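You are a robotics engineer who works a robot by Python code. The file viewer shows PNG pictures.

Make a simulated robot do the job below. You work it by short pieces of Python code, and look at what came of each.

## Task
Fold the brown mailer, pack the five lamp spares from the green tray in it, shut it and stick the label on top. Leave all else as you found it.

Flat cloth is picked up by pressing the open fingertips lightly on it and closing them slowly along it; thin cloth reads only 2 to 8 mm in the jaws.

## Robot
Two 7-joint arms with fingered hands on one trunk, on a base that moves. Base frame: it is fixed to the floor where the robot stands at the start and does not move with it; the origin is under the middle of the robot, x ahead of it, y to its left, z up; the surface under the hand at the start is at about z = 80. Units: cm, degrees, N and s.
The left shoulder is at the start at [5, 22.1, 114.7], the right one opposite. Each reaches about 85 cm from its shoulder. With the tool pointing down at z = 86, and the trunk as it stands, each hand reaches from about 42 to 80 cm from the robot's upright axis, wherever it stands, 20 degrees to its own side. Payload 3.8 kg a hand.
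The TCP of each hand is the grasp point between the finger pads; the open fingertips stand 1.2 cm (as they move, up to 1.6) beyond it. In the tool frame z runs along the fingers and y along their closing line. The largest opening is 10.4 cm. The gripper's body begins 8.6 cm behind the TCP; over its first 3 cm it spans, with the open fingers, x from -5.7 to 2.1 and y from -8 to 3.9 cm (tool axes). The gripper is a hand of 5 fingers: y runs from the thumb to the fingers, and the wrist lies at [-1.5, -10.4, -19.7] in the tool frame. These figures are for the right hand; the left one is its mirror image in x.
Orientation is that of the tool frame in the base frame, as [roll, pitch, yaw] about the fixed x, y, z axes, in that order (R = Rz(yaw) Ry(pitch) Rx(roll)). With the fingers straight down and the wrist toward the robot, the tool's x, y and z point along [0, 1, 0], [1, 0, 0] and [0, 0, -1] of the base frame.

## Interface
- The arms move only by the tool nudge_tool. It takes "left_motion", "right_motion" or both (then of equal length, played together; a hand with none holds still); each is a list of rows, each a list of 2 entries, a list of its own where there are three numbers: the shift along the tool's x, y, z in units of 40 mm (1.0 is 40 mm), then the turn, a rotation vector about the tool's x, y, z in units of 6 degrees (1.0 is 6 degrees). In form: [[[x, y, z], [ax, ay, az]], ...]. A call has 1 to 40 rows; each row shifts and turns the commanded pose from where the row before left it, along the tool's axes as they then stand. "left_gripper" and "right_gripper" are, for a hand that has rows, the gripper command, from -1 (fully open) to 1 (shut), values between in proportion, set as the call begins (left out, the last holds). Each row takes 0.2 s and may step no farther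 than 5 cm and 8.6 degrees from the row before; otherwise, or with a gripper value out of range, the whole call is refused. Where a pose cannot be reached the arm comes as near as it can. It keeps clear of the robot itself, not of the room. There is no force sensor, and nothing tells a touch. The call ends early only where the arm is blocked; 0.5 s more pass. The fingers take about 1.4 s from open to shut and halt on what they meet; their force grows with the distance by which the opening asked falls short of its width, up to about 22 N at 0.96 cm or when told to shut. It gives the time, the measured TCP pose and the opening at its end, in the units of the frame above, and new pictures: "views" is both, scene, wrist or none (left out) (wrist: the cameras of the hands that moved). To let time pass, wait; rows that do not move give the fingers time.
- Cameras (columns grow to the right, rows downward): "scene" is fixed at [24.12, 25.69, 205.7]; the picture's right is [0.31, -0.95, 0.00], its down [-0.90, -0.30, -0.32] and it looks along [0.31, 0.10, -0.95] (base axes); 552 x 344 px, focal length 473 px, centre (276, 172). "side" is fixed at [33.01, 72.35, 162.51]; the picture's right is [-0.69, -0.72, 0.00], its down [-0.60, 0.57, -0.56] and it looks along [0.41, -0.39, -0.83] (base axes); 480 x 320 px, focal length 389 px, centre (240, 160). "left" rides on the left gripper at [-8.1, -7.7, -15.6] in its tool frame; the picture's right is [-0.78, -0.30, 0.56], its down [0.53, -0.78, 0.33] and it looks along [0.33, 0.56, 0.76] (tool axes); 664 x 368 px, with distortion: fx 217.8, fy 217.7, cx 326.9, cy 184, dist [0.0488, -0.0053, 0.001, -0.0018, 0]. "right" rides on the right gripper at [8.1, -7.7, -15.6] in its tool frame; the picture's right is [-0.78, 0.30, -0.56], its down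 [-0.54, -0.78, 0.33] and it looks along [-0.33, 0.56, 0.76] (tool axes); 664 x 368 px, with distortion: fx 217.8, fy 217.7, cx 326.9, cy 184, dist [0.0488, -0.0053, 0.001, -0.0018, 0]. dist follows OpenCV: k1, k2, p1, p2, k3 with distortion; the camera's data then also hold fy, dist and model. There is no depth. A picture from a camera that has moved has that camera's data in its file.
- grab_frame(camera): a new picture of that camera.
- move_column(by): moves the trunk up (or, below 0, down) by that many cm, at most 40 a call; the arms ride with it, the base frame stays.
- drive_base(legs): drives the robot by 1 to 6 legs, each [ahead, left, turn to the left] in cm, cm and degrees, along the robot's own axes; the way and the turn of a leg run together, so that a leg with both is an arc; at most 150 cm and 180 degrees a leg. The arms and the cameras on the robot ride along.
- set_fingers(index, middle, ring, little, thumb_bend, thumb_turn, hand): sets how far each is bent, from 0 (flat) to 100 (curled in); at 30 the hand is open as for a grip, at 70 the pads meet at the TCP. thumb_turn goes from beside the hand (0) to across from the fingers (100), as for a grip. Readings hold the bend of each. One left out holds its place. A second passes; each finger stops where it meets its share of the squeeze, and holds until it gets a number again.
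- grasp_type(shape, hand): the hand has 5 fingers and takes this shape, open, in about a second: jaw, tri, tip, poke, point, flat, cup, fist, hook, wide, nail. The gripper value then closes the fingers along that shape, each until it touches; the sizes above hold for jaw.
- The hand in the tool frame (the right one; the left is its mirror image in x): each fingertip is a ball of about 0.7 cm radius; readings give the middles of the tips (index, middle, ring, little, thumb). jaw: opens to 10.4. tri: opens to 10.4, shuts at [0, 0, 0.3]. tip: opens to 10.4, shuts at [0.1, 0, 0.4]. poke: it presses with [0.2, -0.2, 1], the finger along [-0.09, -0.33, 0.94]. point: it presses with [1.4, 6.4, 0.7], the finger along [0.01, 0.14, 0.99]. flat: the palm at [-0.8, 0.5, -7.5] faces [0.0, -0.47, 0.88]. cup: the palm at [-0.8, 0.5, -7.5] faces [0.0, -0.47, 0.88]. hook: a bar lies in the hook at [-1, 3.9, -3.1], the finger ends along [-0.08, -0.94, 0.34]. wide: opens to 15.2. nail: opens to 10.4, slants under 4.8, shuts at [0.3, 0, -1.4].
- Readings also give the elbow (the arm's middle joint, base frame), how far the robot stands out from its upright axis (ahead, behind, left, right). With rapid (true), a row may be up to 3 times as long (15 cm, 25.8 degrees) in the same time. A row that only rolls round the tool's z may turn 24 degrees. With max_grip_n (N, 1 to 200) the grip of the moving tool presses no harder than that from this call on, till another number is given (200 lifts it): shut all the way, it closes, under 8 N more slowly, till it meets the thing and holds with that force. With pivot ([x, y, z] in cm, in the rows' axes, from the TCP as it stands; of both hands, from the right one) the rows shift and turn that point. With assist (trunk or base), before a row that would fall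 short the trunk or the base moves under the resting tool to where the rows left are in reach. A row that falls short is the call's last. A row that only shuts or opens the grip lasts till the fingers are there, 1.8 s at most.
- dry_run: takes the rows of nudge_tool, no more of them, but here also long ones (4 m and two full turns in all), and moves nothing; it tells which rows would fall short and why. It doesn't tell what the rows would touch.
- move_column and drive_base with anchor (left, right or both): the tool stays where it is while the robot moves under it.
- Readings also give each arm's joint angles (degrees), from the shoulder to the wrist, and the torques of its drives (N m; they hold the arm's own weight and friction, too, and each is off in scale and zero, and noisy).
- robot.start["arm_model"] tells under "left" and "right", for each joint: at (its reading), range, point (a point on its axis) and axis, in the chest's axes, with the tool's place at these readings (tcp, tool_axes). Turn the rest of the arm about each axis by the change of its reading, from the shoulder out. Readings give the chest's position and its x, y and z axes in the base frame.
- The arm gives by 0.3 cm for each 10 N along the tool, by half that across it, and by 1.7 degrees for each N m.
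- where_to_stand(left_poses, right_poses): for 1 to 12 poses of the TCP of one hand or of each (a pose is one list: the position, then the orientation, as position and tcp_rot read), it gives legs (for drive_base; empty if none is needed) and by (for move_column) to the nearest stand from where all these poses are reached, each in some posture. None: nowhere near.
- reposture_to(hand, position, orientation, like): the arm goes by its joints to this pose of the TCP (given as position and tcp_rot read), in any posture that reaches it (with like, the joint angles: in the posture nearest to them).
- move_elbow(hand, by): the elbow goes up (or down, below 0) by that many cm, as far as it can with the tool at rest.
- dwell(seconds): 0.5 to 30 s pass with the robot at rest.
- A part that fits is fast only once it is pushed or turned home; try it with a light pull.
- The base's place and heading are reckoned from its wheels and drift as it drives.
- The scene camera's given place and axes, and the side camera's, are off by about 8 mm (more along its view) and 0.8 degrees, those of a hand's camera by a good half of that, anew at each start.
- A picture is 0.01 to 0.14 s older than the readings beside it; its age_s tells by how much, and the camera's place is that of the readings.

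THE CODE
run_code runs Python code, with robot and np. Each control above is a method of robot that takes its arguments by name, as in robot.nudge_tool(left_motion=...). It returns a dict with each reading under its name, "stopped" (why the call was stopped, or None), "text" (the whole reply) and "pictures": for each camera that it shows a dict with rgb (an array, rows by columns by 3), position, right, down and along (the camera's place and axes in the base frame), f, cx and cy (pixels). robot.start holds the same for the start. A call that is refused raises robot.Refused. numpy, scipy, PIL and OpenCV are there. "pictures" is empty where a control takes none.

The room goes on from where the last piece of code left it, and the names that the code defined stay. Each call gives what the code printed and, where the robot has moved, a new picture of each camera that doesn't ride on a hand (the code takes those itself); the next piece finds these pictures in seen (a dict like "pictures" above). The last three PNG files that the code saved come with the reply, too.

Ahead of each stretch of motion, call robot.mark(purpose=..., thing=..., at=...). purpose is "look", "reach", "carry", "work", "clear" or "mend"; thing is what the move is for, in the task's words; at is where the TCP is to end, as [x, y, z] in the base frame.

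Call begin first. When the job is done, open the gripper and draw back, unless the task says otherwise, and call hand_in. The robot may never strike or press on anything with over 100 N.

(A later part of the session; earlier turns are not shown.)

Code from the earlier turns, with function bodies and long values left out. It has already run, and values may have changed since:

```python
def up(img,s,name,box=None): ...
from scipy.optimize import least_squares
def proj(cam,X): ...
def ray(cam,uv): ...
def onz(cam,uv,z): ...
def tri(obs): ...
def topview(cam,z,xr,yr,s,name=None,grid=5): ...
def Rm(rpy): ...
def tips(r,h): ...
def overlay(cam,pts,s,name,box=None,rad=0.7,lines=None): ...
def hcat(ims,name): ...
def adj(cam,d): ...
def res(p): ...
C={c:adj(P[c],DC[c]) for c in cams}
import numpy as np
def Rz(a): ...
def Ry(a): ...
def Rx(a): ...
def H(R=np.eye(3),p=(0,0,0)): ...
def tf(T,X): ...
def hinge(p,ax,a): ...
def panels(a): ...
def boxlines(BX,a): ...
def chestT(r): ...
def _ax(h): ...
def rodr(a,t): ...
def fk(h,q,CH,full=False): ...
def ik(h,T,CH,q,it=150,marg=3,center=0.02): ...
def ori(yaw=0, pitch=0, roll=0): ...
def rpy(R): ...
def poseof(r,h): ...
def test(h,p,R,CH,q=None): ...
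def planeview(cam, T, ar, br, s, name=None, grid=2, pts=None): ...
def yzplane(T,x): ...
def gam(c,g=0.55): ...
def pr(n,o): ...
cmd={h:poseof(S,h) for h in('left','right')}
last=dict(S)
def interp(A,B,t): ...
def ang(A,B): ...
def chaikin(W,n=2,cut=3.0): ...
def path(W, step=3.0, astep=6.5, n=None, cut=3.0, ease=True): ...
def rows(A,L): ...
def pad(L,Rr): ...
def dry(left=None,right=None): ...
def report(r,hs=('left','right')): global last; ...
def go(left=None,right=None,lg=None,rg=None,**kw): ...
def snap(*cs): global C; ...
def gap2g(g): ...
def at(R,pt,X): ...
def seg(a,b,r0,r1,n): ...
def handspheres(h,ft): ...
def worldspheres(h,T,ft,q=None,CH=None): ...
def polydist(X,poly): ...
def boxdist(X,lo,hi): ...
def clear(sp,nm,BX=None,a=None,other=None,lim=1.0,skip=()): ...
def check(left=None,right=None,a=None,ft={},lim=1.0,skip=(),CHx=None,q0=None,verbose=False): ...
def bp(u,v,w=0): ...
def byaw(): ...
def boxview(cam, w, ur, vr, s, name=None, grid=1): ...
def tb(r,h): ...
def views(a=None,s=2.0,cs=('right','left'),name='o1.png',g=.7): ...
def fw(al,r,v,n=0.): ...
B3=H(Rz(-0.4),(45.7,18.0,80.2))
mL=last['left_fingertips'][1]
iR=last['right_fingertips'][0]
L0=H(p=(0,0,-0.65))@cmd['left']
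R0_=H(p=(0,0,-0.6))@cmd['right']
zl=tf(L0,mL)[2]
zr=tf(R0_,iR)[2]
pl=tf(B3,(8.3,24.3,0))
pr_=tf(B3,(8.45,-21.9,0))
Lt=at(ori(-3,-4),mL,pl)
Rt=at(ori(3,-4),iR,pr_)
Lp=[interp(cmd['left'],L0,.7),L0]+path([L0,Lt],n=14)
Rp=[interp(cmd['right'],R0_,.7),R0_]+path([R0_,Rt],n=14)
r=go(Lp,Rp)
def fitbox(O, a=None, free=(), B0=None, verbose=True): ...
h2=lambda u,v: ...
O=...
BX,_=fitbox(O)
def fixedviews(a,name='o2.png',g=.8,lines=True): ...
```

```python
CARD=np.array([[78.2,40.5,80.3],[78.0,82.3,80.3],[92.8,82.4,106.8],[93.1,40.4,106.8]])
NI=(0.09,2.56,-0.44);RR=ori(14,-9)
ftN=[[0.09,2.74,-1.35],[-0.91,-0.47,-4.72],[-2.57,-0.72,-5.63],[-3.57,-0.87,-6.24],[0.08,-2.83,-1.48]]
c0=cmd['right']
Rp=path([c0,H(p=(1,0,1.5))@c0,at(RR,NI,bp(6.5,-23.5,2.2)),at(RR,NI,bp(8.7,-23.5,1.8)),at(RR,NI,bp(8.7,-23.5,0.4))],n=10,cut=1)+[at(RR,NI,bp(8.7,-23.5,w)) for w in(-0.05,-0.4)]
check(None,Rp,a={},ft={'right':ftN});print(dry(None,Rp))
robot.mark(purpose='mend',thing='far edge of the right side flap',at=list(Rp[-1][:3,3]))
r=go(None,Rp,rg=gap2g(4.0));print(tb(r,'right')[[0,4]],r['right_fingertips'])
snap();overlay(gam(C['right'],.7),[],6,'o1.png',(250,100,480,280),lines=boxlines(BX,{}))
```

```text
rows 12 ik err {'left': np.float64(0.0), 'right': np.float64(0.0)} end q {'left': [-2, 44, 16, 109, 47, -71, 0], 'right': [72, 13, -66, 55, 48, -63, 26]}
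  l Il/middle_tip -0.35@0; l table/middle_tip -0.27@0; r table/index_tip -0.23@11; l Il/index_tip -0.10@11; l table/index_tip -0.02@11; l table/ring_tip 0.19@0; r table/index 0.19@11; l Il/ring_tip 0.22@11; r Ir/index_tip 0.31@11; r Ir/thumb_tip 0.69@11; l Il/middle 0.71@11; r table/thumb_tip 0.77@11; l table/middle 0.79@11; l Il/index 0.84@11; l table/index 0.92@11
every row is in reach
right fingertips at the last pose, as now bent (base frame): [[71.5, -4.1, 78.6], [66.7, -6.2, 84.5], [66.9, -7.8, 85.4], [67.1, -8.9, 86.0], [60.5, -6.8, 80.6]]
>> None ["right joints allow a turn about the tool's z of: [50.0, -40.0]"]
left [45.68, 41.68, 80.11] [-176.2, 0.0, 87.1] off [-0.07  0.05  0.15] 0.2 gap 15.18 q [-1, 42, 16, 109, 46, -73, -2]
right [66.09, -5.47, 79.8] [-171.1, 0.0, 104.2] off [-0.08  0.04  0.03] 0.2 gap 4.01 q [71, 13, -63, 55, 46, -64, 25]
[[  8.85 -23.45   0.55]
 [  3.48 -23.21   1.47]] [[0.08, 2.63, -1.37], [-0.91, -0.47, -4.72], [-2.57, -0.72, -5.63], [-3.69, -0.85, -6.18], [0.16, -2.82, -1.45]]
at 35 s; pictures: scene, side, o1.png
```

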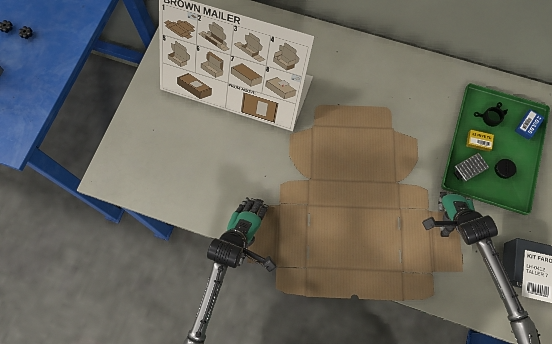

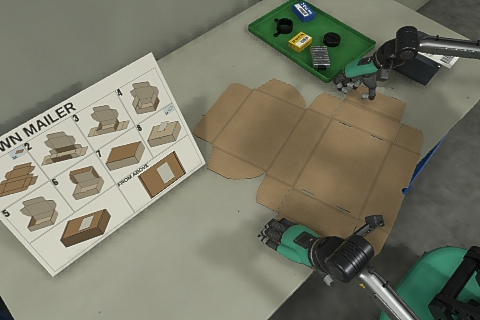

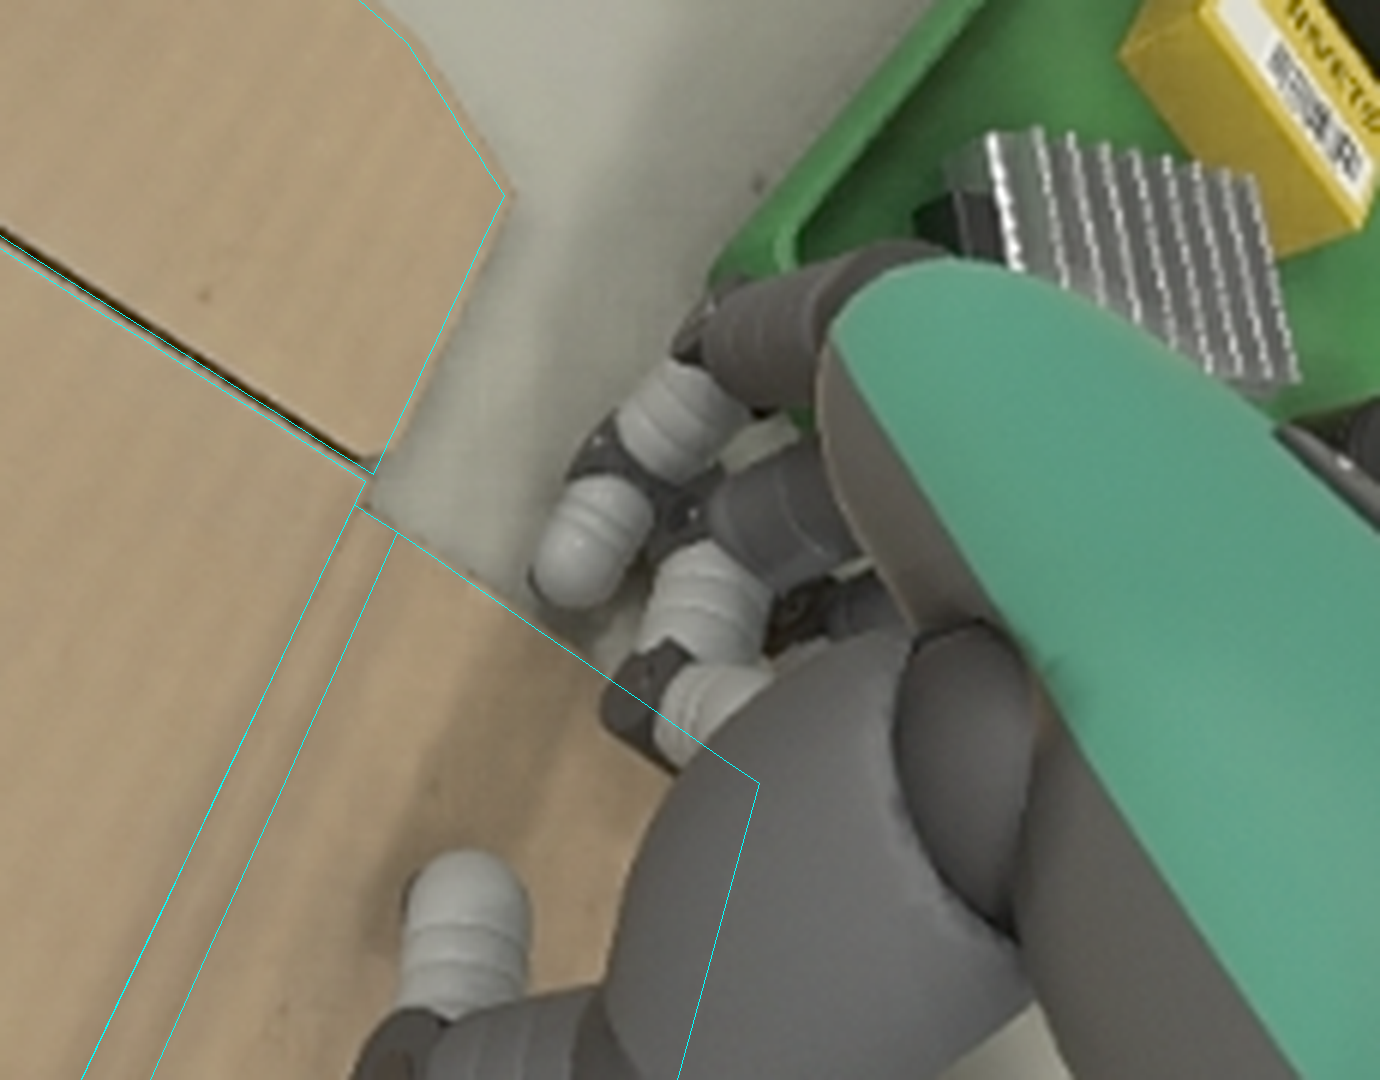

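```python
pl=tips(last,'left')[1];loc=tf(np.linalg.inv(BX),pl)
def Bk(t):
    y=16+(-0.4-16)*t;R=Rz(y);p=pl+np.array([0.0,0,0])-R@np.array([7.64+0.5*t,loc[1],0]);return H(R,(p[0],p[1],80.2))
Rp=[at(RR,NI,bp(8.25,-23.5,-0.52))]
for t in np.array([.04,.12,.22,.33,.44,.55,.66,.77,.87,.95,1]):
    Rp.append(at(ori(14-14*t,-9),NI,tf(Bk(t),(8.15,-23.5,-0.52))))
print(Bk(1)[:3,3]);print(dry(None,Rp))
robot.mark(purpose='mend',thing='brown mailer (square it at the table edge)',at=list(Rp[-1][:3,3]))
r=go(None,Rp);BX=Bk(1);print(tb(r,'right')[[0,4]],tb(r,'left')[:3])
snap();views({})
```

```text
[45.77714298 16.57542369 80.2       ]
every row is in reach
right fingertips at the last pose, as now bent (base frame): [[54.0, -6.9, 80.6], [51.5, -7.9, 84.4], [51.3, -9.5, 85.3], [51.3, -10.7, 85.9], [48.6, -6.8, 81.6]]
>> None ["right joints allow a turn about the tool's z of: [130.0, -150.0]"]
left [45.68, 41.68, 80.11] [-176.2, 0.1, 87.1] off [-0.07  0.05  0.15] 0.2 gap 15.18 q [-1, 42, 16, 109, 46, -73, -2]
right [51.15, -6.98, 79.78] [-171.1, 0.0, 89.9] off [-0.02  0.09  0.13] 0.1 gap 4.07 q [58, 33, -66, 103, 34, -82, 61]
[[  8.35 -23.42   0.53]
 [  2.97 -23.37   1.45]] [[ 7.97 24.07  0.85]
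 [ 8.14 25.79  0.6 ]
 [ 8.25 27.56  1.06]]
at 38 s; pictures: scene, side, o1.png
```

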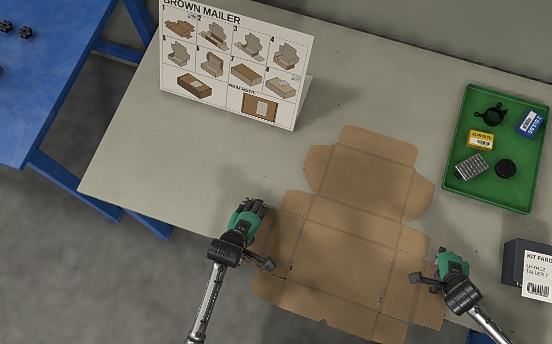

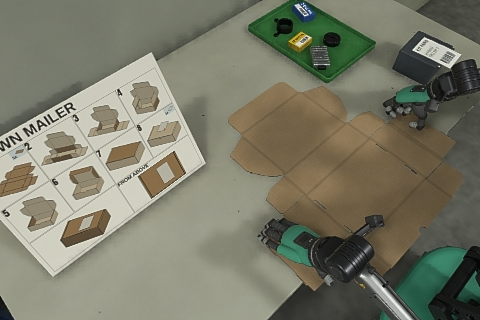

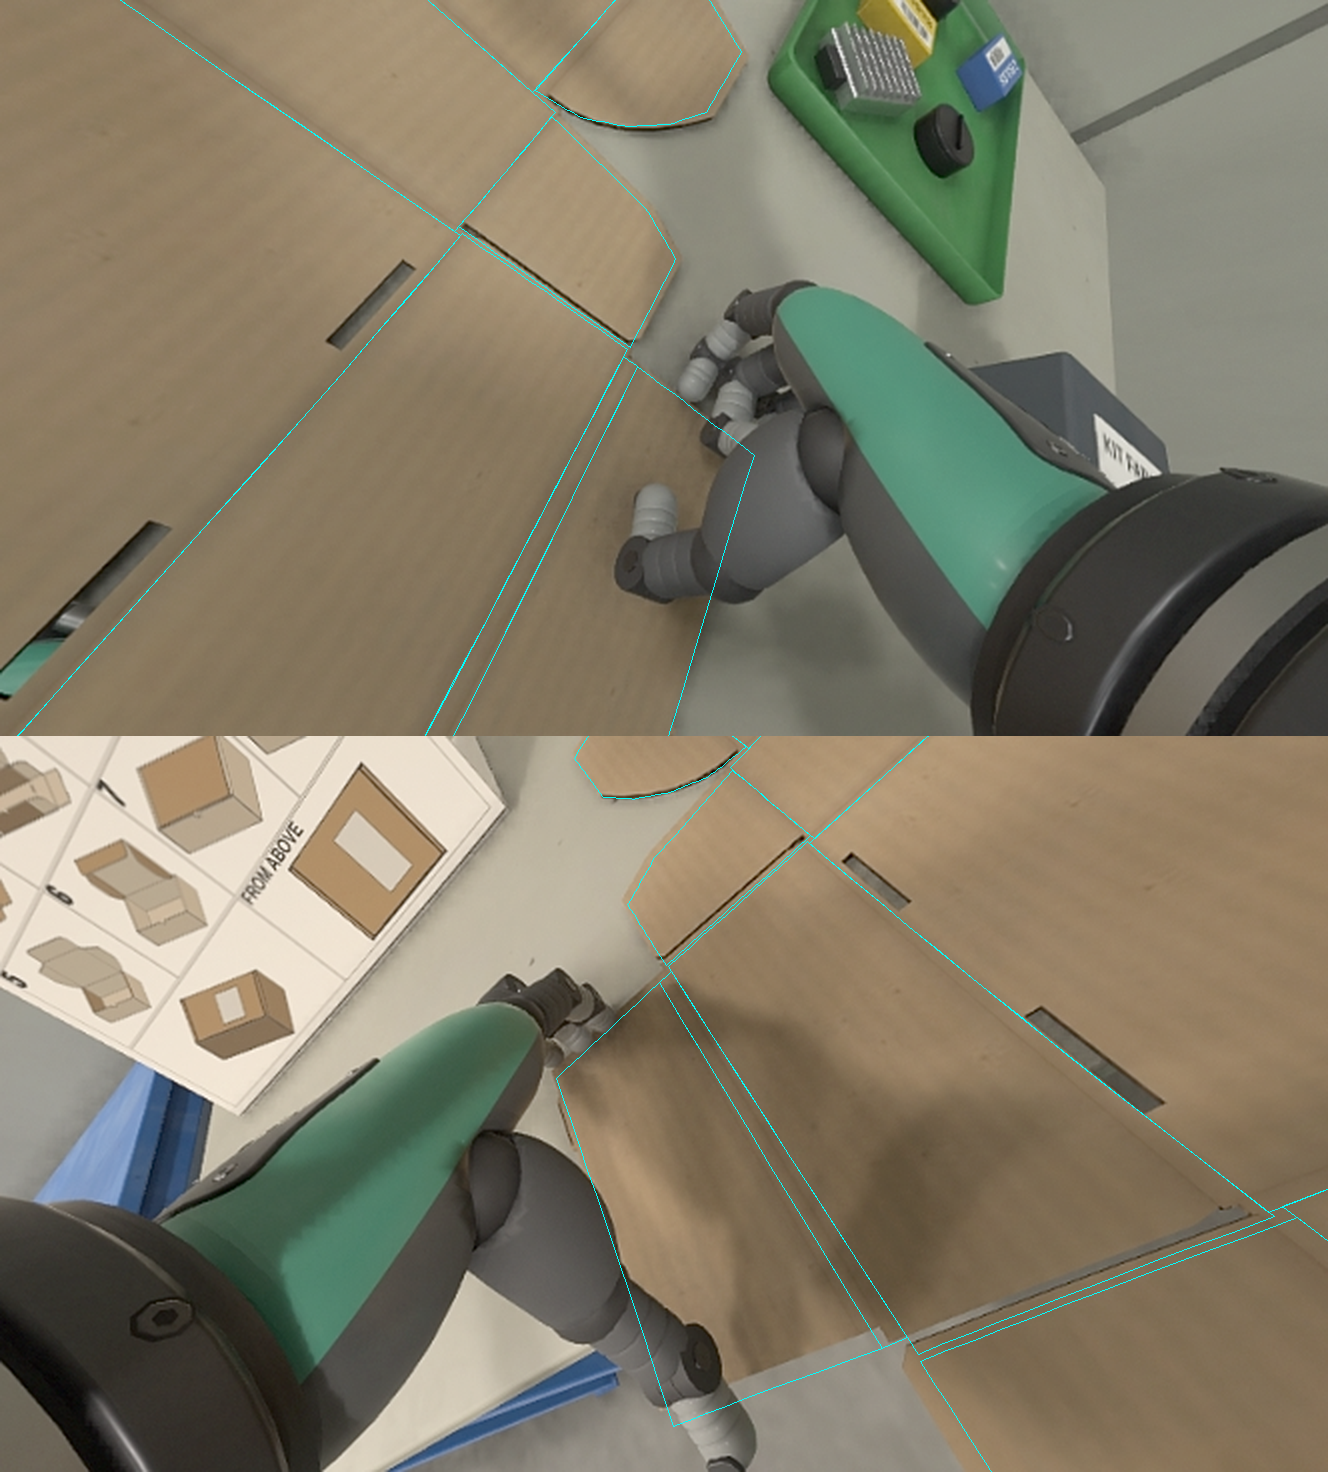

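```python
O=[('right',h2(409,265),'base',6.22,-12.2),('right',h2(334,345),'base',2.7,-12.2),('right',h2(160,524),'base',-2.7,-12.2),
('left',h2(847,121),'base',6.22,12.2),('left',h2(905,169),'base',2.7,12.2),('left',h2(1033,276),'base',-2.7,12.2),('left',h2(1155,374),'base',-6.22,12.2)]
BX,_=fitbox(O)
fixedviews({});overlay(gam(C['left'],.7),[],2.4,'o1.png',lines=boxlines(BX,{'F':0}))
```

```text
fit [46.07 16.75 -0.81] () res cm [-0.11 -0.09 -0.16 -0.   -0.04 -0.03 -0.06 -0.07  0.01 -0.02  0.04 -0.15
  0.13 -0.15]
at 38 s; pictures: o2.png, o1.png
```

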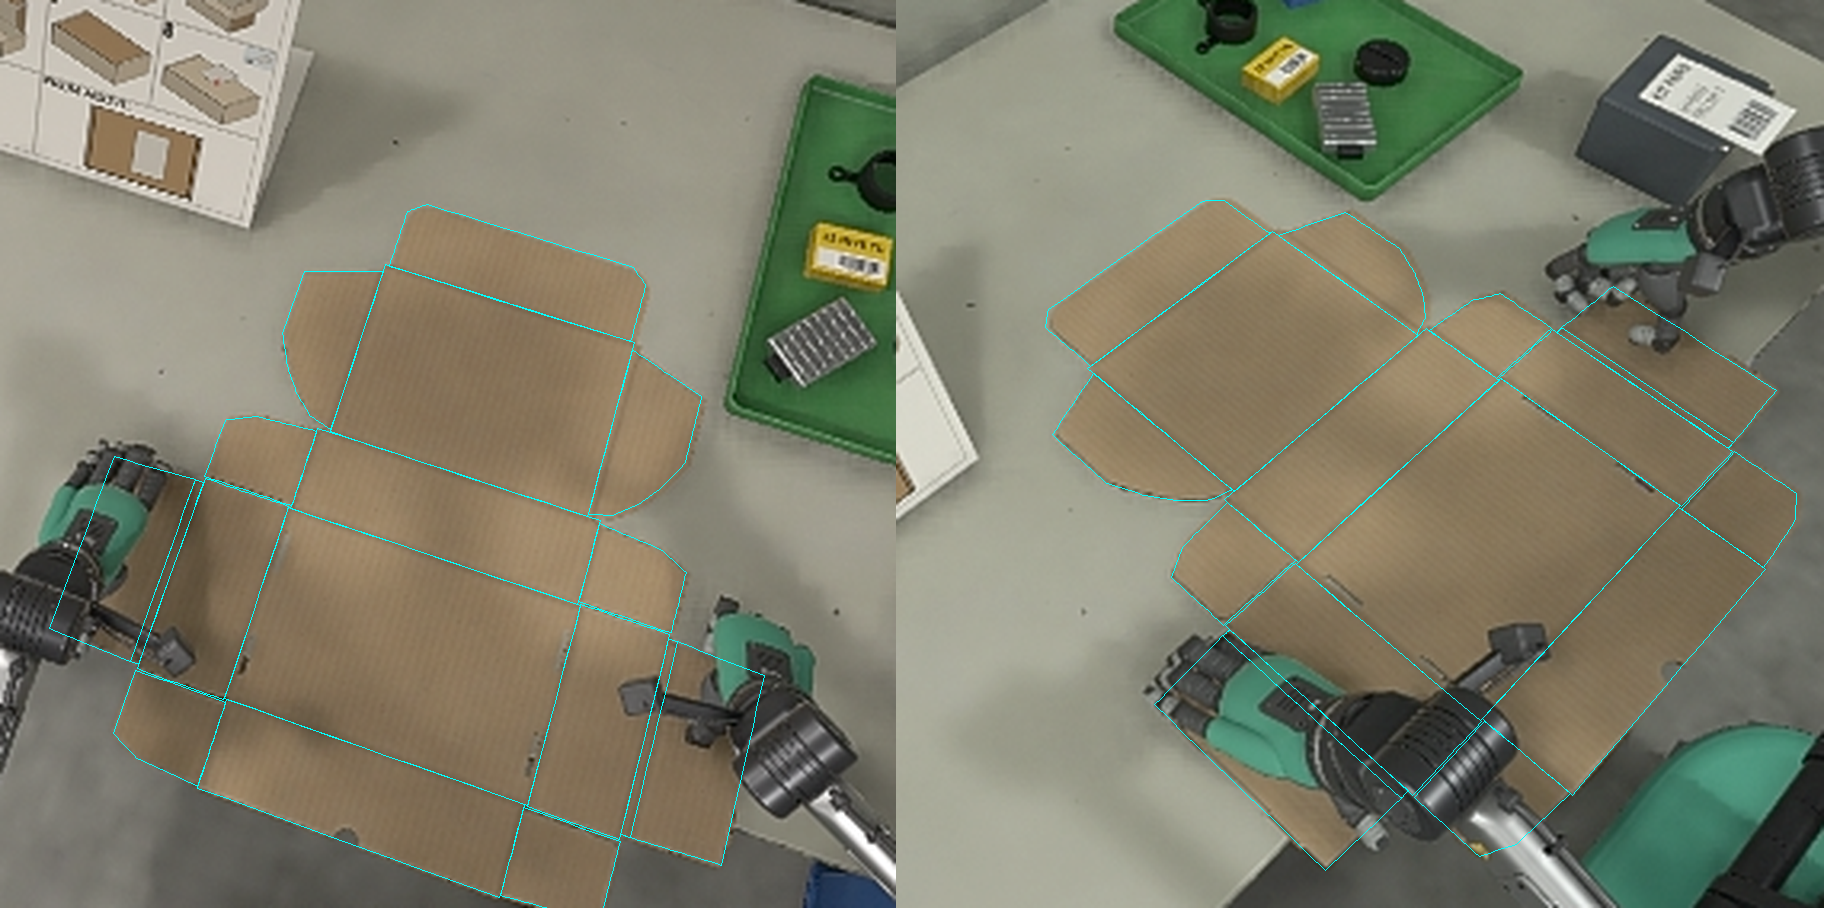

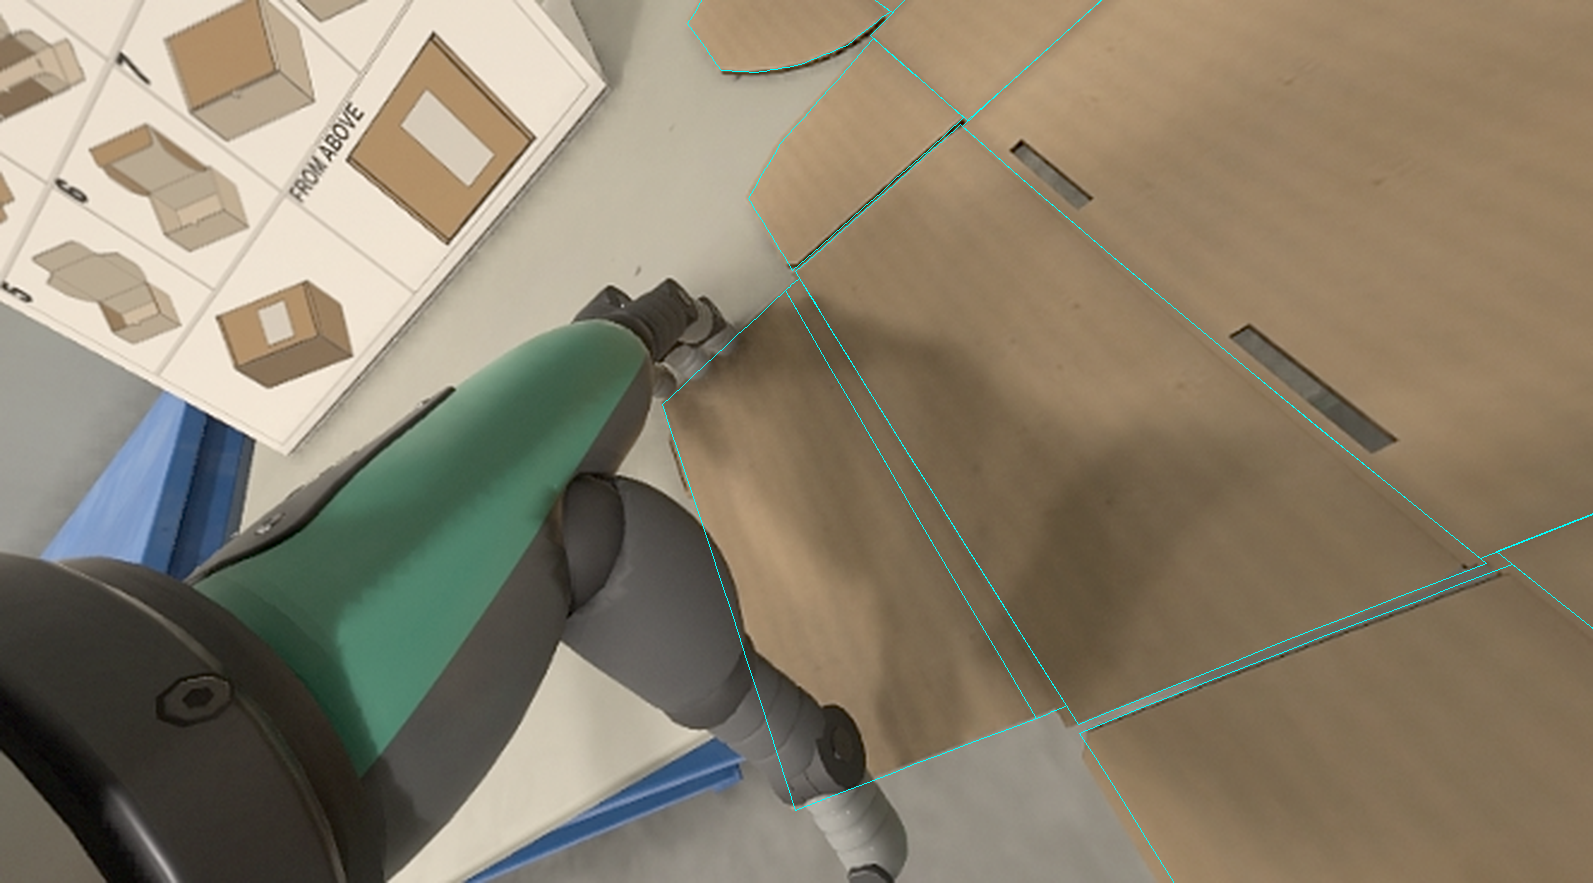

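```python
UE=-4.65
RL=ori(-15,0)
tL=(0,-3.45,0.75)
L1=at(RL,tL,bp(-7.5,5.5,1.6));c0=cmd['left']
Lp=path([c0,H(p=(0,0,2.5))@c0,at(RL,tL,bp(-7.5,8,3.5)),L1],n=13,cut=1.5)
IF=(1.3,9.9,-2.5);ftP=[IF]+ftN[1:]
RW=at(ori(66,8),IF,bp(20.5,-22.5,6.5));c0=cmd['right']
Rp=path([c0,H(p=(0.6,0,2.5))@c0,RW],n=13,cut=1.5)
ftJ=[[-0.55,3.45,0.8],[1.1,3.45,0.85],[2.75,3.5,0.5],[4.3,3.4,-1.3],tL]
check(Lp,Rp,a={},ft={'left':ftJ});check(None,[RW],a={},ft={'right':ftP},q0={'right':[70,30,-55,50,90,-75,-50]});print(dry(Lp,Rp))
```

```text
rows 13 ik err {'left': np.float64(0.0), 'right': np.float64(0.0)} end q {'left': [0, 40, -5, 133, 31, -77, 16], 'right': [66, 33, -55, 61, 95, -61, -57]}
  l Il/ring_tip -0.72@0; l table/middle_tip -0.70@0; l table/ring_tip -0.70@0; l table/index_tip -0.70@0; l Il/thumb_tip -0.61@0; l table/thumb_tip -0.53@0; l Il/index_tip -0.42@0; l Il/middle_tip -0.37@0; l Il/middle -0.21@0; l Il/index -0.19@0; l table/middle -0.13@0; l table/index -0.11@0; l Il/ring -0.00@0; l table/ring 0.08@0; l Il/thumb 0.31@0; l table/thumb 0.39@0; l base/middle_tip 0.72@12; l base/index_tip 0.77@12; l Sl/index_tip 0.81@2; l base/thumb_tip 0.82@12; r table/index_tip 0.95@0; r Ir/index_tip 0.95@0; l Sl/middle_tip 0.99@3
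rows 1 ik err {'left': np.float64(0.0), 'right': np.float64(0.0)} end q {'left': [-1, 42, 16, 109, 46, -73, -2], 'right': [64, 32, -51, 61, 92, -63, -56]}
  l Il/middle_tip -0.35@0; l table/middle_tip -0.27@0; l Il/index_tip -0.10@0; l table/index_tip -0.02@0; l Il/ring_tip 0.11@0; l table/ring_tip 0.19@0; l Il/middle 0.71@0; l table/middle 0.79@0; l Il/index 0.84@0; l table/index 0.92@0
every row is in reach
left fingertips at the last pose, as now bent (base frame): [[49.7, 18.9, 84.1], [50.3, 20.5, 83.9], [50.7, 22.2, 84.3], [50.6, 24.0, 86.3], [33.9, 23.8, 84.1]]
right fingertips at the last pose, as now bent (base frame): [[64.5, -12.8, 84.6], [63.9, -16.5, 87.5], [65.2, -17.5, 88.3], [66.2, -18.2, 88.9], [62.1, -17.8, 84.0]]
at 38 s; pictures: scene, side
```

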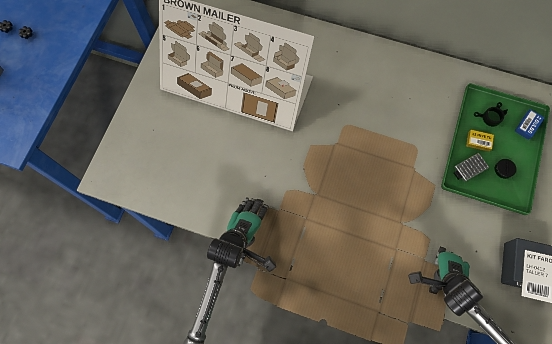

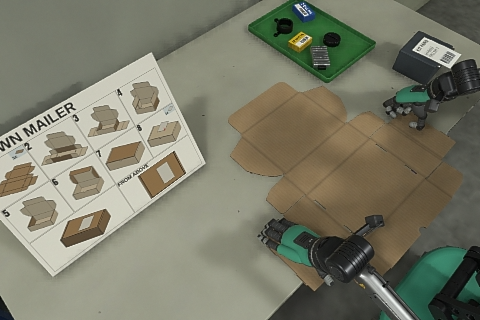

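```python
robot.mark(purpose='reach',thing='base of the mailer (left) and lid flap (right)',at=list(L1[:3,3]))
Lp=path([cmd['left'],H(p=(0.3,0,3.8))@cmd['left'],at(RL,tL,bp(-7.5,8,3.5)),L1],n=14,cut=1.5)
Rp=path([cmd['right'],H(p=(0.6,0,2.5))@cmd['right'],RW],n=14,cut=1.5)
print(np.round([p_[2,3] for p_ in Lp],1))
go(Lp[:4],Rp[:4]);r=go(Lp[4:],Rp[4:],lg=1-2*5.5/15.2)
r=report(robot.set_fingers(index=0,hand='right'))
print(r['left_fingertips'],r['right_fingertips'],r['right_bend']);print(tb(r,'left'),tb(r,'right'))
snap();views({})
```

```text
[80.8 82.5 83.7 83.9 84.  84.  84.1 84.2 84.3 84.3 84.2 83.6 82.9 82.6]
>> None ["left joints allow a turn about the tool's z of: [180.0, -230.0]", "right joints allow a turn about the tool's z of: [140.0, -120.0]"]
left [45.27, 38.34, 84.09] [-177.0, 0.0, 84.8] off [0.02 0.19 0.19] 0.3 gap 15.18 q [0, 43, 17, 117, 47, -78, 2]
right [54.74, -9.07, 82.52] [-175.2, -1.9, 105.9] off [ 0.14 -0.05  0.21] 0.3 gap 4.06 q [60, 38, -62, 100, 43, -70, 40]
>> None ["left joints allow a turn about the tool's z of: [210.0, -90.0]", "right joints allow a turn about the tool's z of: [170.0, -30.0]"]
left [41.9, 21.49, 82.57] [-179.8, -0.1, 75.1] off [-0.08  0.02  0.02] 0.2 gap 5.34 q [0, 37, -4, 134, 30, -78, 14]
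right [63.64, -15.06, 82.75] [171.7, 0.2, 155.8] off [ 0.05  0.14 -0.1 ] 0.4 gap 4.06 q [65, 33, -52, 61, 93, -62, -56]
left [41.93, 21.49, 82.52] [-179.8, -0.1, 75.1] off [-0.05  0.02 -0.03] 0.2 gap 5.51 q [0, 37, -4, 134, 30, -78, 14]
right [63.47, -15.14, 82.88] [171.8, 0.2, 155.8] off [-0.12  0.06  0.03] 0.3 gap 6.46 q [65, 33, -52, 61, 93, -62, -56]
[[-0.59, 3.37, 0.41], [1.05, 3.44, 0.31], [2.64, 3.59, -0.02], [4.29, 3.74, -1.39], [0.02, -3.59, 0.34]] [[0.91, 5.11, -0.68], [-0.91, -0.47, -4.72], [-2.57, -0.72, -5.63], [-3.69, -0.85, -6.18], [0.16, -2.82, -1.45]] [40.0, 93.0, 95.0, 96.0, 42.0, 100.0]
[[-1.08  3.29  1.9 ]
 [-0.61  4.86  2.  ]
 [-0.08  6.36  2.33]
 [ 0.47  7.92  3.7 ]
 [-7.68  5.57  1.99]] [[ 18.98 -26.73   4.08]
 [ 18.22 -33.04   7.29]
 [ 19.59 -34.05   8.16]
 [ 20.53 -34.68   8.69]
 [ 16.51 -34.33   3.71]]
at 43 s; pictures: scene, side, o1.png
```

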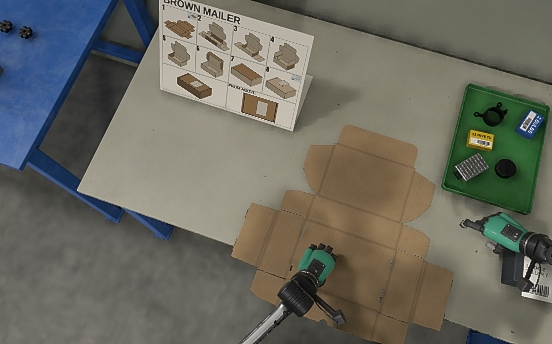

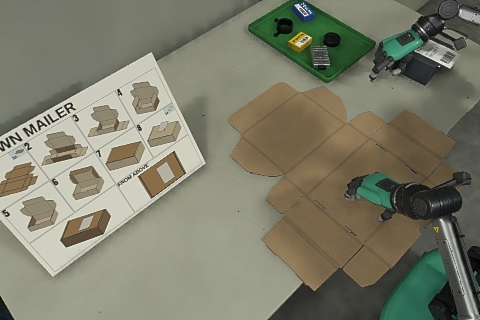

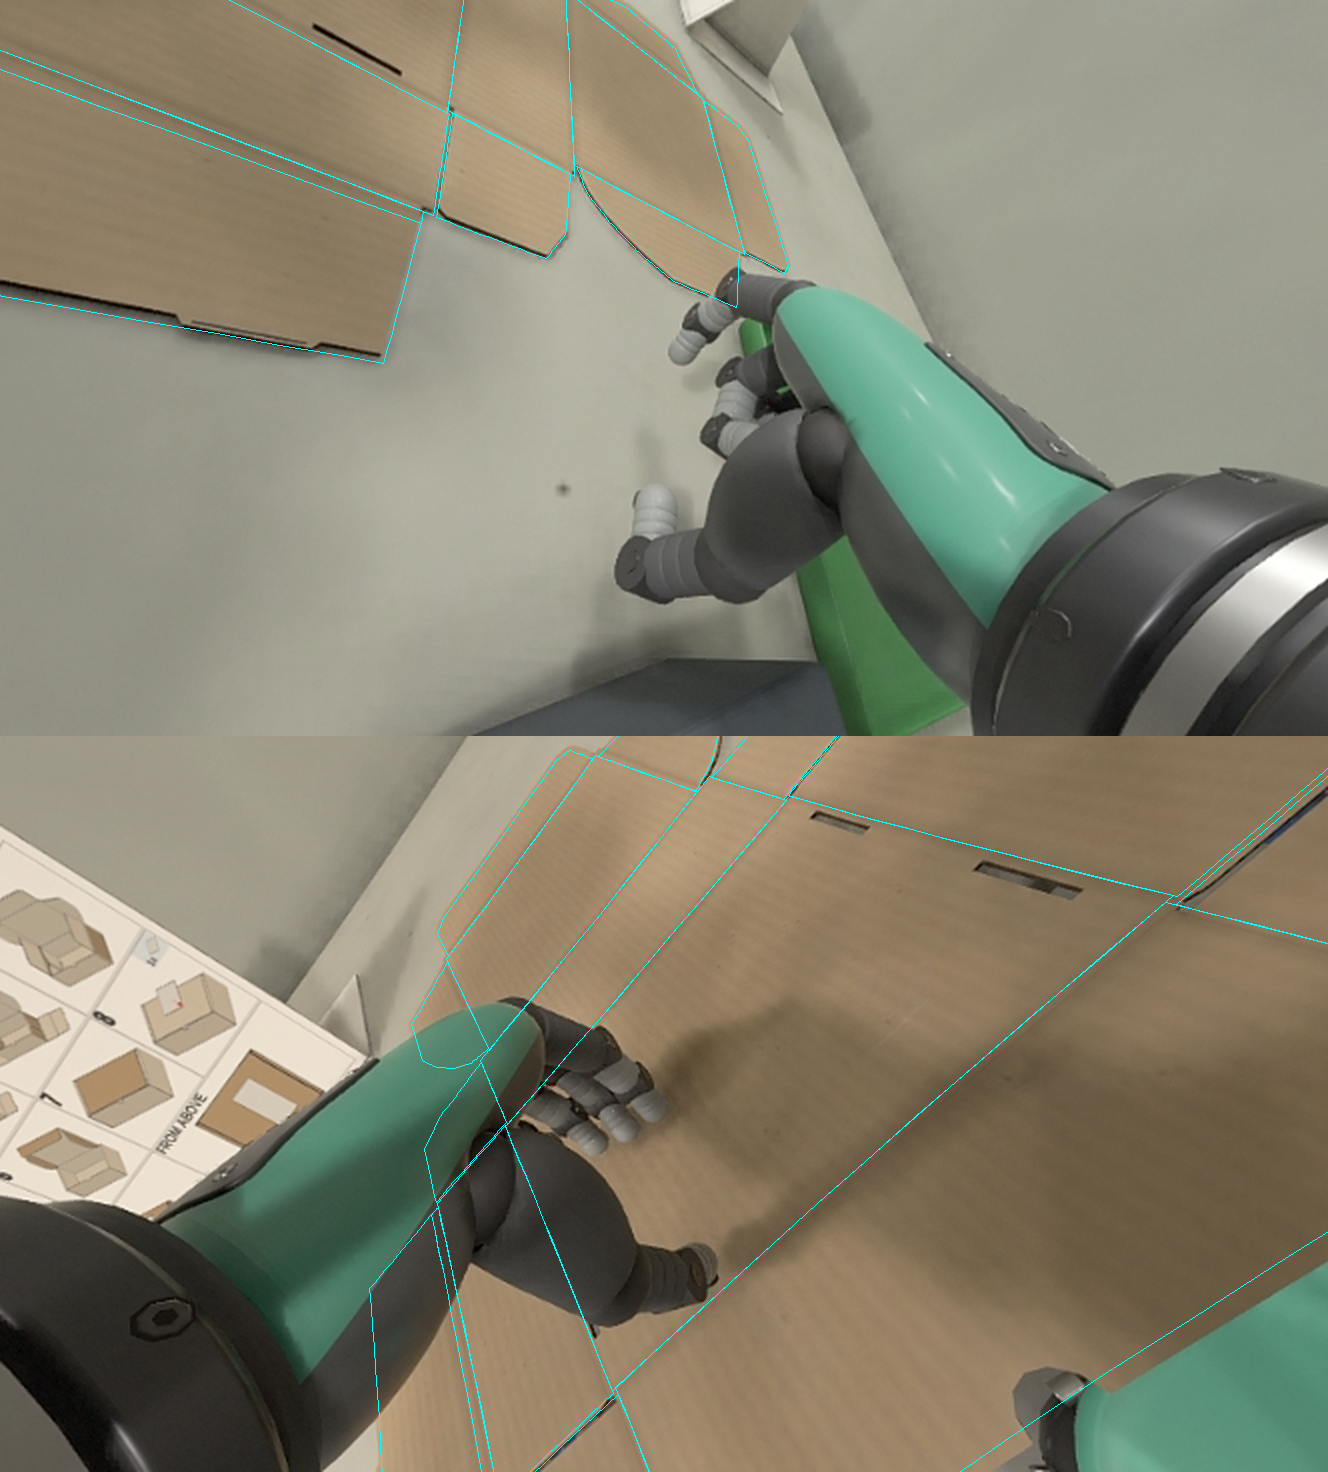

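```python
r=robot.grab_frame(camera='right');print(r['text'])
```

```text
taken
at 43 s; pictures: none, as the robot has not moved
```

```python
def aboutv(u,w,deg): return BX@hinge((u,0,w),(0,-1,0),deg)@np.linalg.inv(BX)
Lflat=H(p=(0.1,0,-1.08))@cmd['left']
L2=aboutv(-7.6,0.9,3)@Lflat
Lp=[interp(cmd['left'],L2,.6),L2]+[aboutv(UE,-0.1,d)@L2 for d in(1.5,5,9,13,17,19.5,20.5)]
check(Lp,None,skip=('table',));print(dry(Lp))
robot.mark(purpose='work',thing='base of the mailer (tip it up at the back)',at=list(Lp[-1][:3,3]))
r=go(Lp);print(tb(r,'left'),r['right_fingertips'],r['right_bend'],tb(r,'right')[0])
BX0=BX.copy();BX=aboutv(UE,-0.1,20)@BX0
snap();views({});fixedviews({});BX=BX0.copy()
```

```text
rows 9 ik err {'left': np.float64(0.0), 'right': np.float64(0.0)} end q {'left': [-25, 32, 1, 139, 11, -43, 12], 'right': [64, 32, -51, 61, 93, -63, -56]}
  
every row is in reach
left fingertips at the last pose, as now bent (base frame): [[44.5, 20.2, 82.7], [44.9, 21.8, 82.8], [45.2, 23.3, 83.4], [45.2, 24.8, 84.8], [38.4, 22.6, 80.1]]
>> None ["left joints allow a turn about the tool's z of: [270.0, -30.0]"]
left [41.4, 21.6, 81.9] [157.3, -5.7, 76.0] off [-0.08  0.13  0.14] 0.2 gap 5.51 q [-25, 31, 1, 140, 12, -44, 11]
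right [63.43, -15.13, 82.92] [171.8, 0.2, 155.8] off [-0.16  0.07  0.07] 0.3 gap 10.34 q [65, 33, -52, 61, 93, -62, -56]
[[-1.71  3.37  2.56]
 [-1.32  4.95  2.84]
 [-0.95  6.45  3.36]
 [-0.99  8.01  4.84]
 [-7.79  5.69  0.01]] [[1.1, 8.95, -1.94], [-0.91, -0.47, -4.72], [-2.57, -0.72, -5.63], [-3.69, -0.85, -6.18], [0.16, -2.82, -1.45]] [7.0, 93.0, 95.0, 96.0, 43.0, 100.0] [ 20.2  -23.32   5.91]
at 45 s; pictures: scene, side, o1.png, o2.png
```

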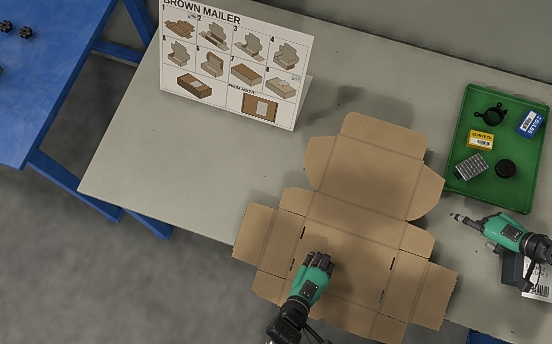

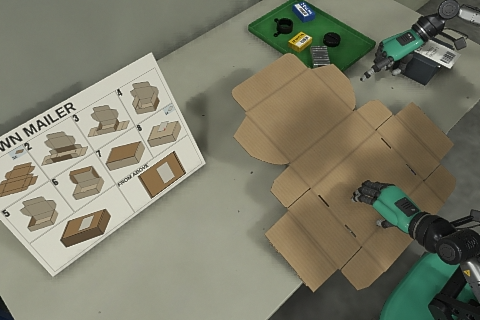

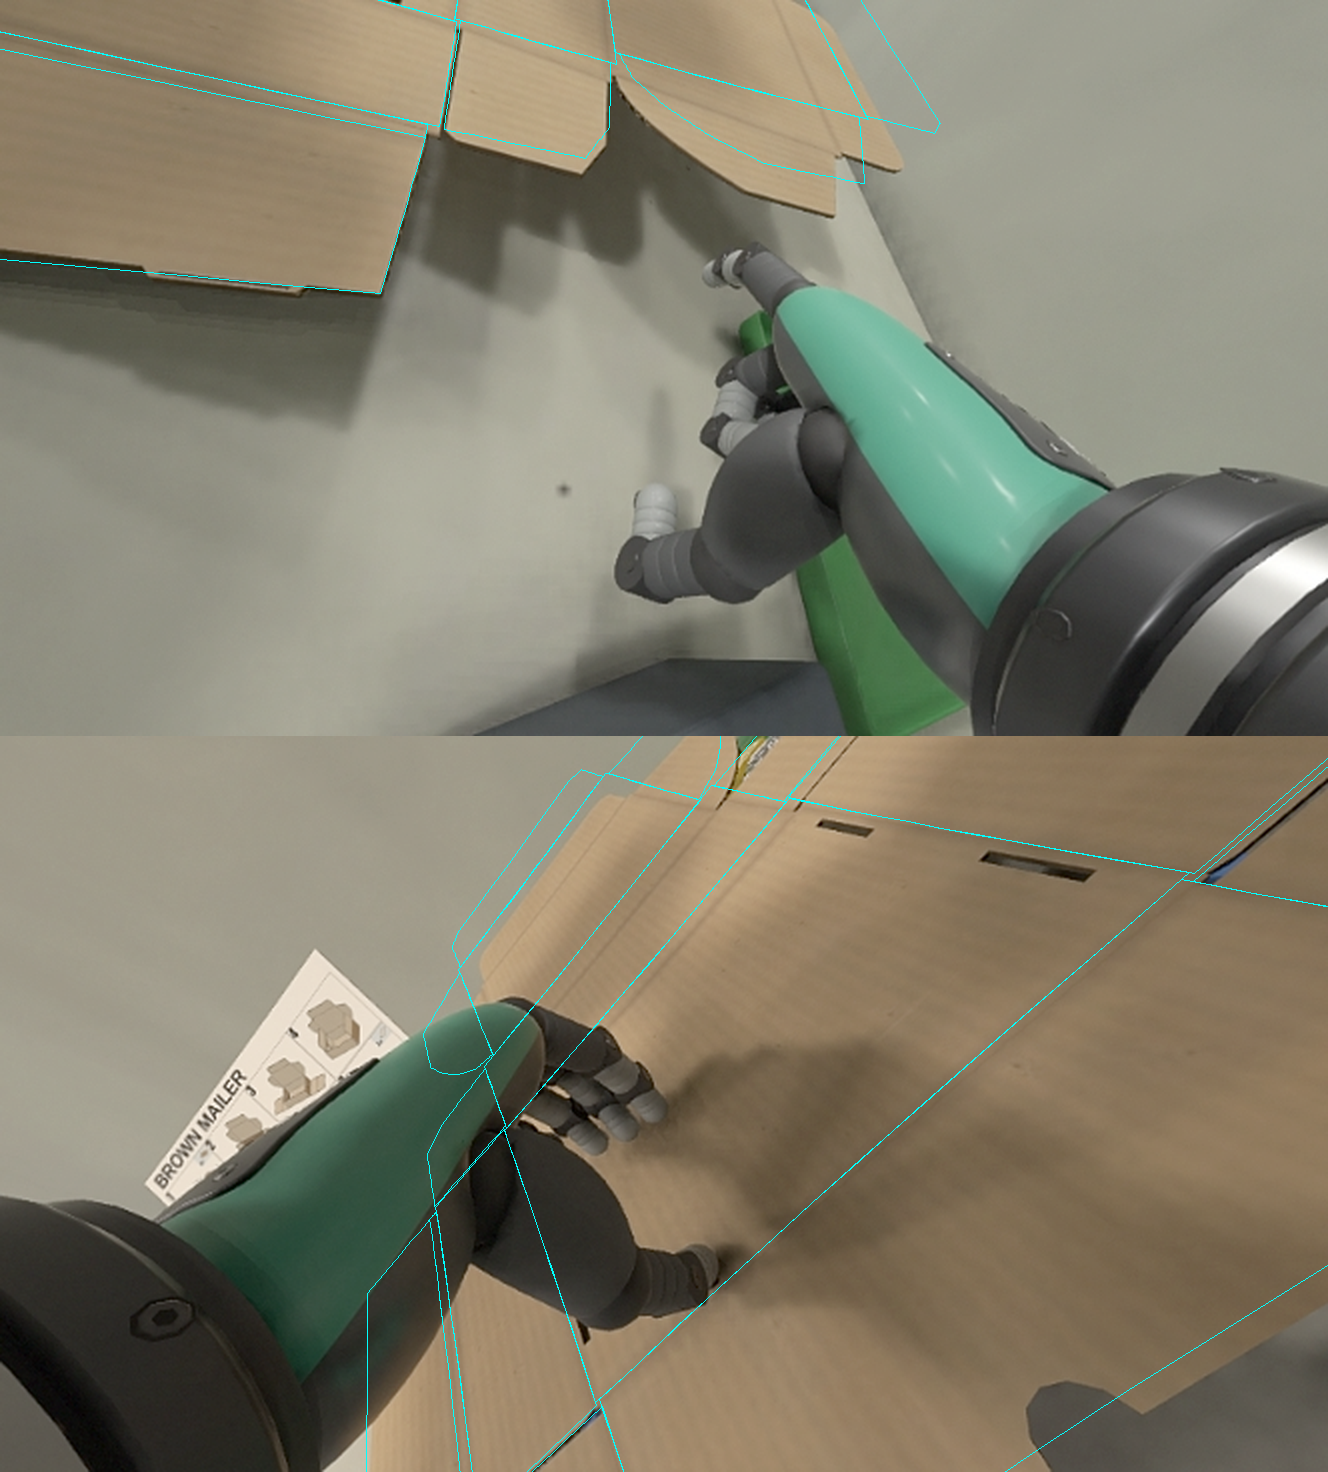

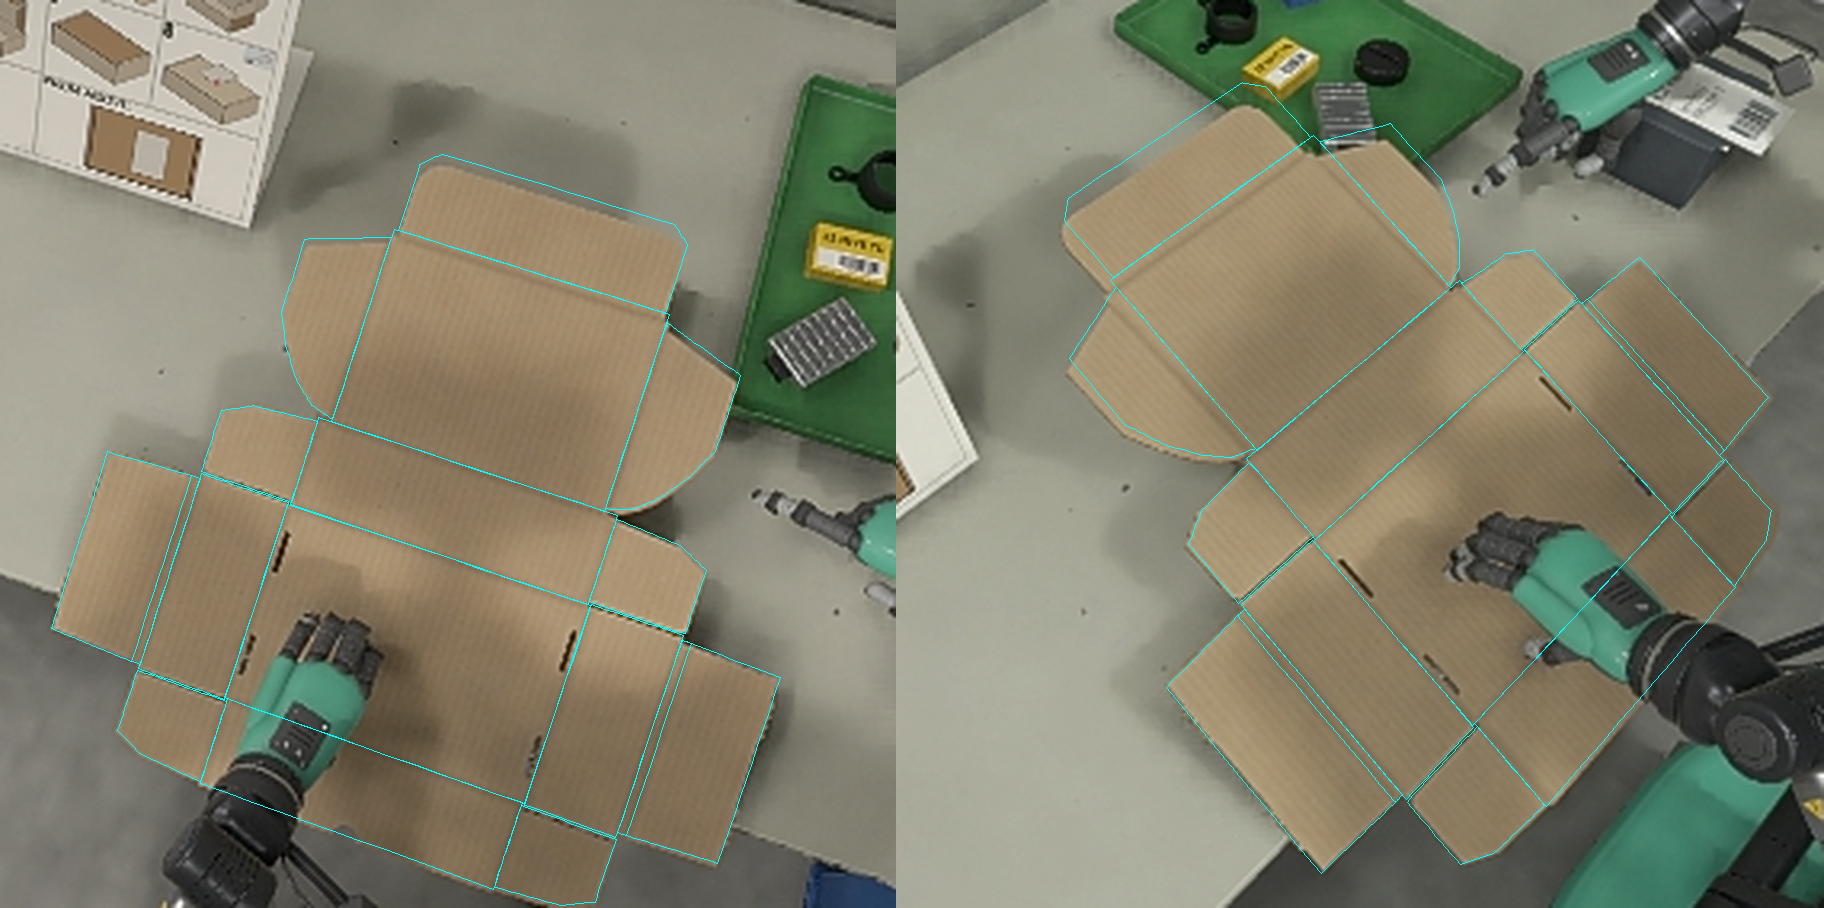

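```python
def f(p):
    B=BX0@H(p=(p[3],p[4],0))@hinge((UE-p[3],0,-.1),(0,-1,0),p[0]);pn=panels({'B':p[1],'L':p[2]});r=[]
    for c,uv,k,u,v in [('right',h2(381,293),'Ir',7.8,-28.35),('right',h2(583,174),'Br',14.05,-20.4),('right',h2(834,216),'Dr',29.6,-18.15),('right',h2(748,192),'Dr',23.3,-18.15),('right',h2(459,30),'base',8.55,-12.6),
        ('left',h2(820,87),'base',6.22,-12.2),('left',h2(985,120),'base',-2.7,-12.2),('left',h2(1090,140),'base',-6.22,-12.2),('side',((1258-896)/3.2+180,283/3.2+20+0),'B',16,-12.5)][:-1]:
        r+=list(proj(C[c],tf(B@pn[k][0],(u,v,0)))[0]-uv)
    return np.array(r)
s=least_squares(f,[19,-4,-2,0,0]);print(np.round(s.x,2),np.round(s.fun,1))
tilt,sagB,sagL=s.x[:3]
BX=BX0@H(p=(s.x[3],s.x[4],0))
def crossing(B,a,R,FC,dF,pt=(20.0,-16.4),pk='Dr',ed=(0.8,-0.6,0),rad=0.95):
    T=B@panels(a)[pk][0];E=tf(T,(*pt,0));e=T[:3,:3]@np.array(ed);d=R@dF;n=np.cross(d,e);n/=np.linalg.norm(n)
    if n@T[:3,2]<0:n=-n
    return at(R,FC,E-rad*n)
IF=np.array([1.15,9.3,-2.2]);dF=np.array([0.02,0.73,0.68]);FC=IF-3.0*dF;ftP=[list(IF)]+ftN[1:]
Bt=BX@hinge((UE,0,-.1),(0,-1,0),tilt)
Tin=crossing(Bt,{'B':sagB,'L':sagL},ori(66,9),FC,dF,rad=1.35)
print(tf(np.linalg.inv(BX),tf(Tin,IF)))
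Rp=path([cmd['right'],H(p=(-1.5,-3.5,0))@Tin,Tin],n=6)
BXs=BX;BX=Bt;check(None,Rp,a={'B':sagB,'L':sagL},ft={'right':ftP});BX=BXs
arc=[crossing(BX,{'B':th,'L':4,'Dr':8},ori(np.interp(th,[35,70,120],[66,72,56]),9),FC,dF) for th in np.arange(35,126,6)]
ths=np.arange(35,126,6)
Lsave=cmd['left'];cmd['left']=Lflat
check(None,arc,a=lambda i:{'B':ths[i],'L':4,'Dr':8},ft={'right':ftP},skip=('base','table'));cmd['left']=Lsave
print(np.round([tf(np.linalg.inv(BX),tf(T,IF)) for T in arc[::3]],1))
```

```text
[ 1.818e+01 -2.030e+00 -2.060e+00 -1.800e-01  1.000e-02] [-2.   3.5 -2.4 -0.5 -0.1 -0.1 -1.4 -1.  -2.7 -0.6 -3.  -1.2 -3.3 -1.6
 -2.1 -1.7]
[ 19.55432411 -14.80091934   4.36232927]
rows 6 ik err {'left': np.float64(0.0), 'right': np.float64(0.0)} end q {'left': [-24, 31, 1, 139, 11, -43, 11], 'right': [63, 26, -55, 63, 88, -56, -49]}
  r Dr/index -0.22@5; l base/thumb_tip -0.02@0; l F/thumb_tip 0.51@0; l base/index_tip 0.52@0; l base/middle_tip 0.67@5; l base/thumb 0.83@5; l F/thumb 0.93@5
rows 16 ik err {'left': np.float64(0.0), 'right': np.float64(0.0)} end q {'left': [0, 41, -7, 132, 31, -75, 17], 'right': [48, 53, -58, 121, 59, -50, 4]}
  l T/wrist -1.22@15; r Dr/index -0.64@4; r Dr/index_tip -0.38@15; l L/palm 0.55@15; l F/thumb_tip 0.66@15; l T/flange 0.79@15
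[[ 18.4 -14.6   5. ]
 [ 15.7 -14.6   7.4]
 [ 12.6 -14.5   9. ]
 [  9.4 -14.5   9.6]
 [  6.2 -14.5   9.2]
 [  2.8 -13.9   8. ]]
at 45 s; pictures: none, as the robot has not moved
```

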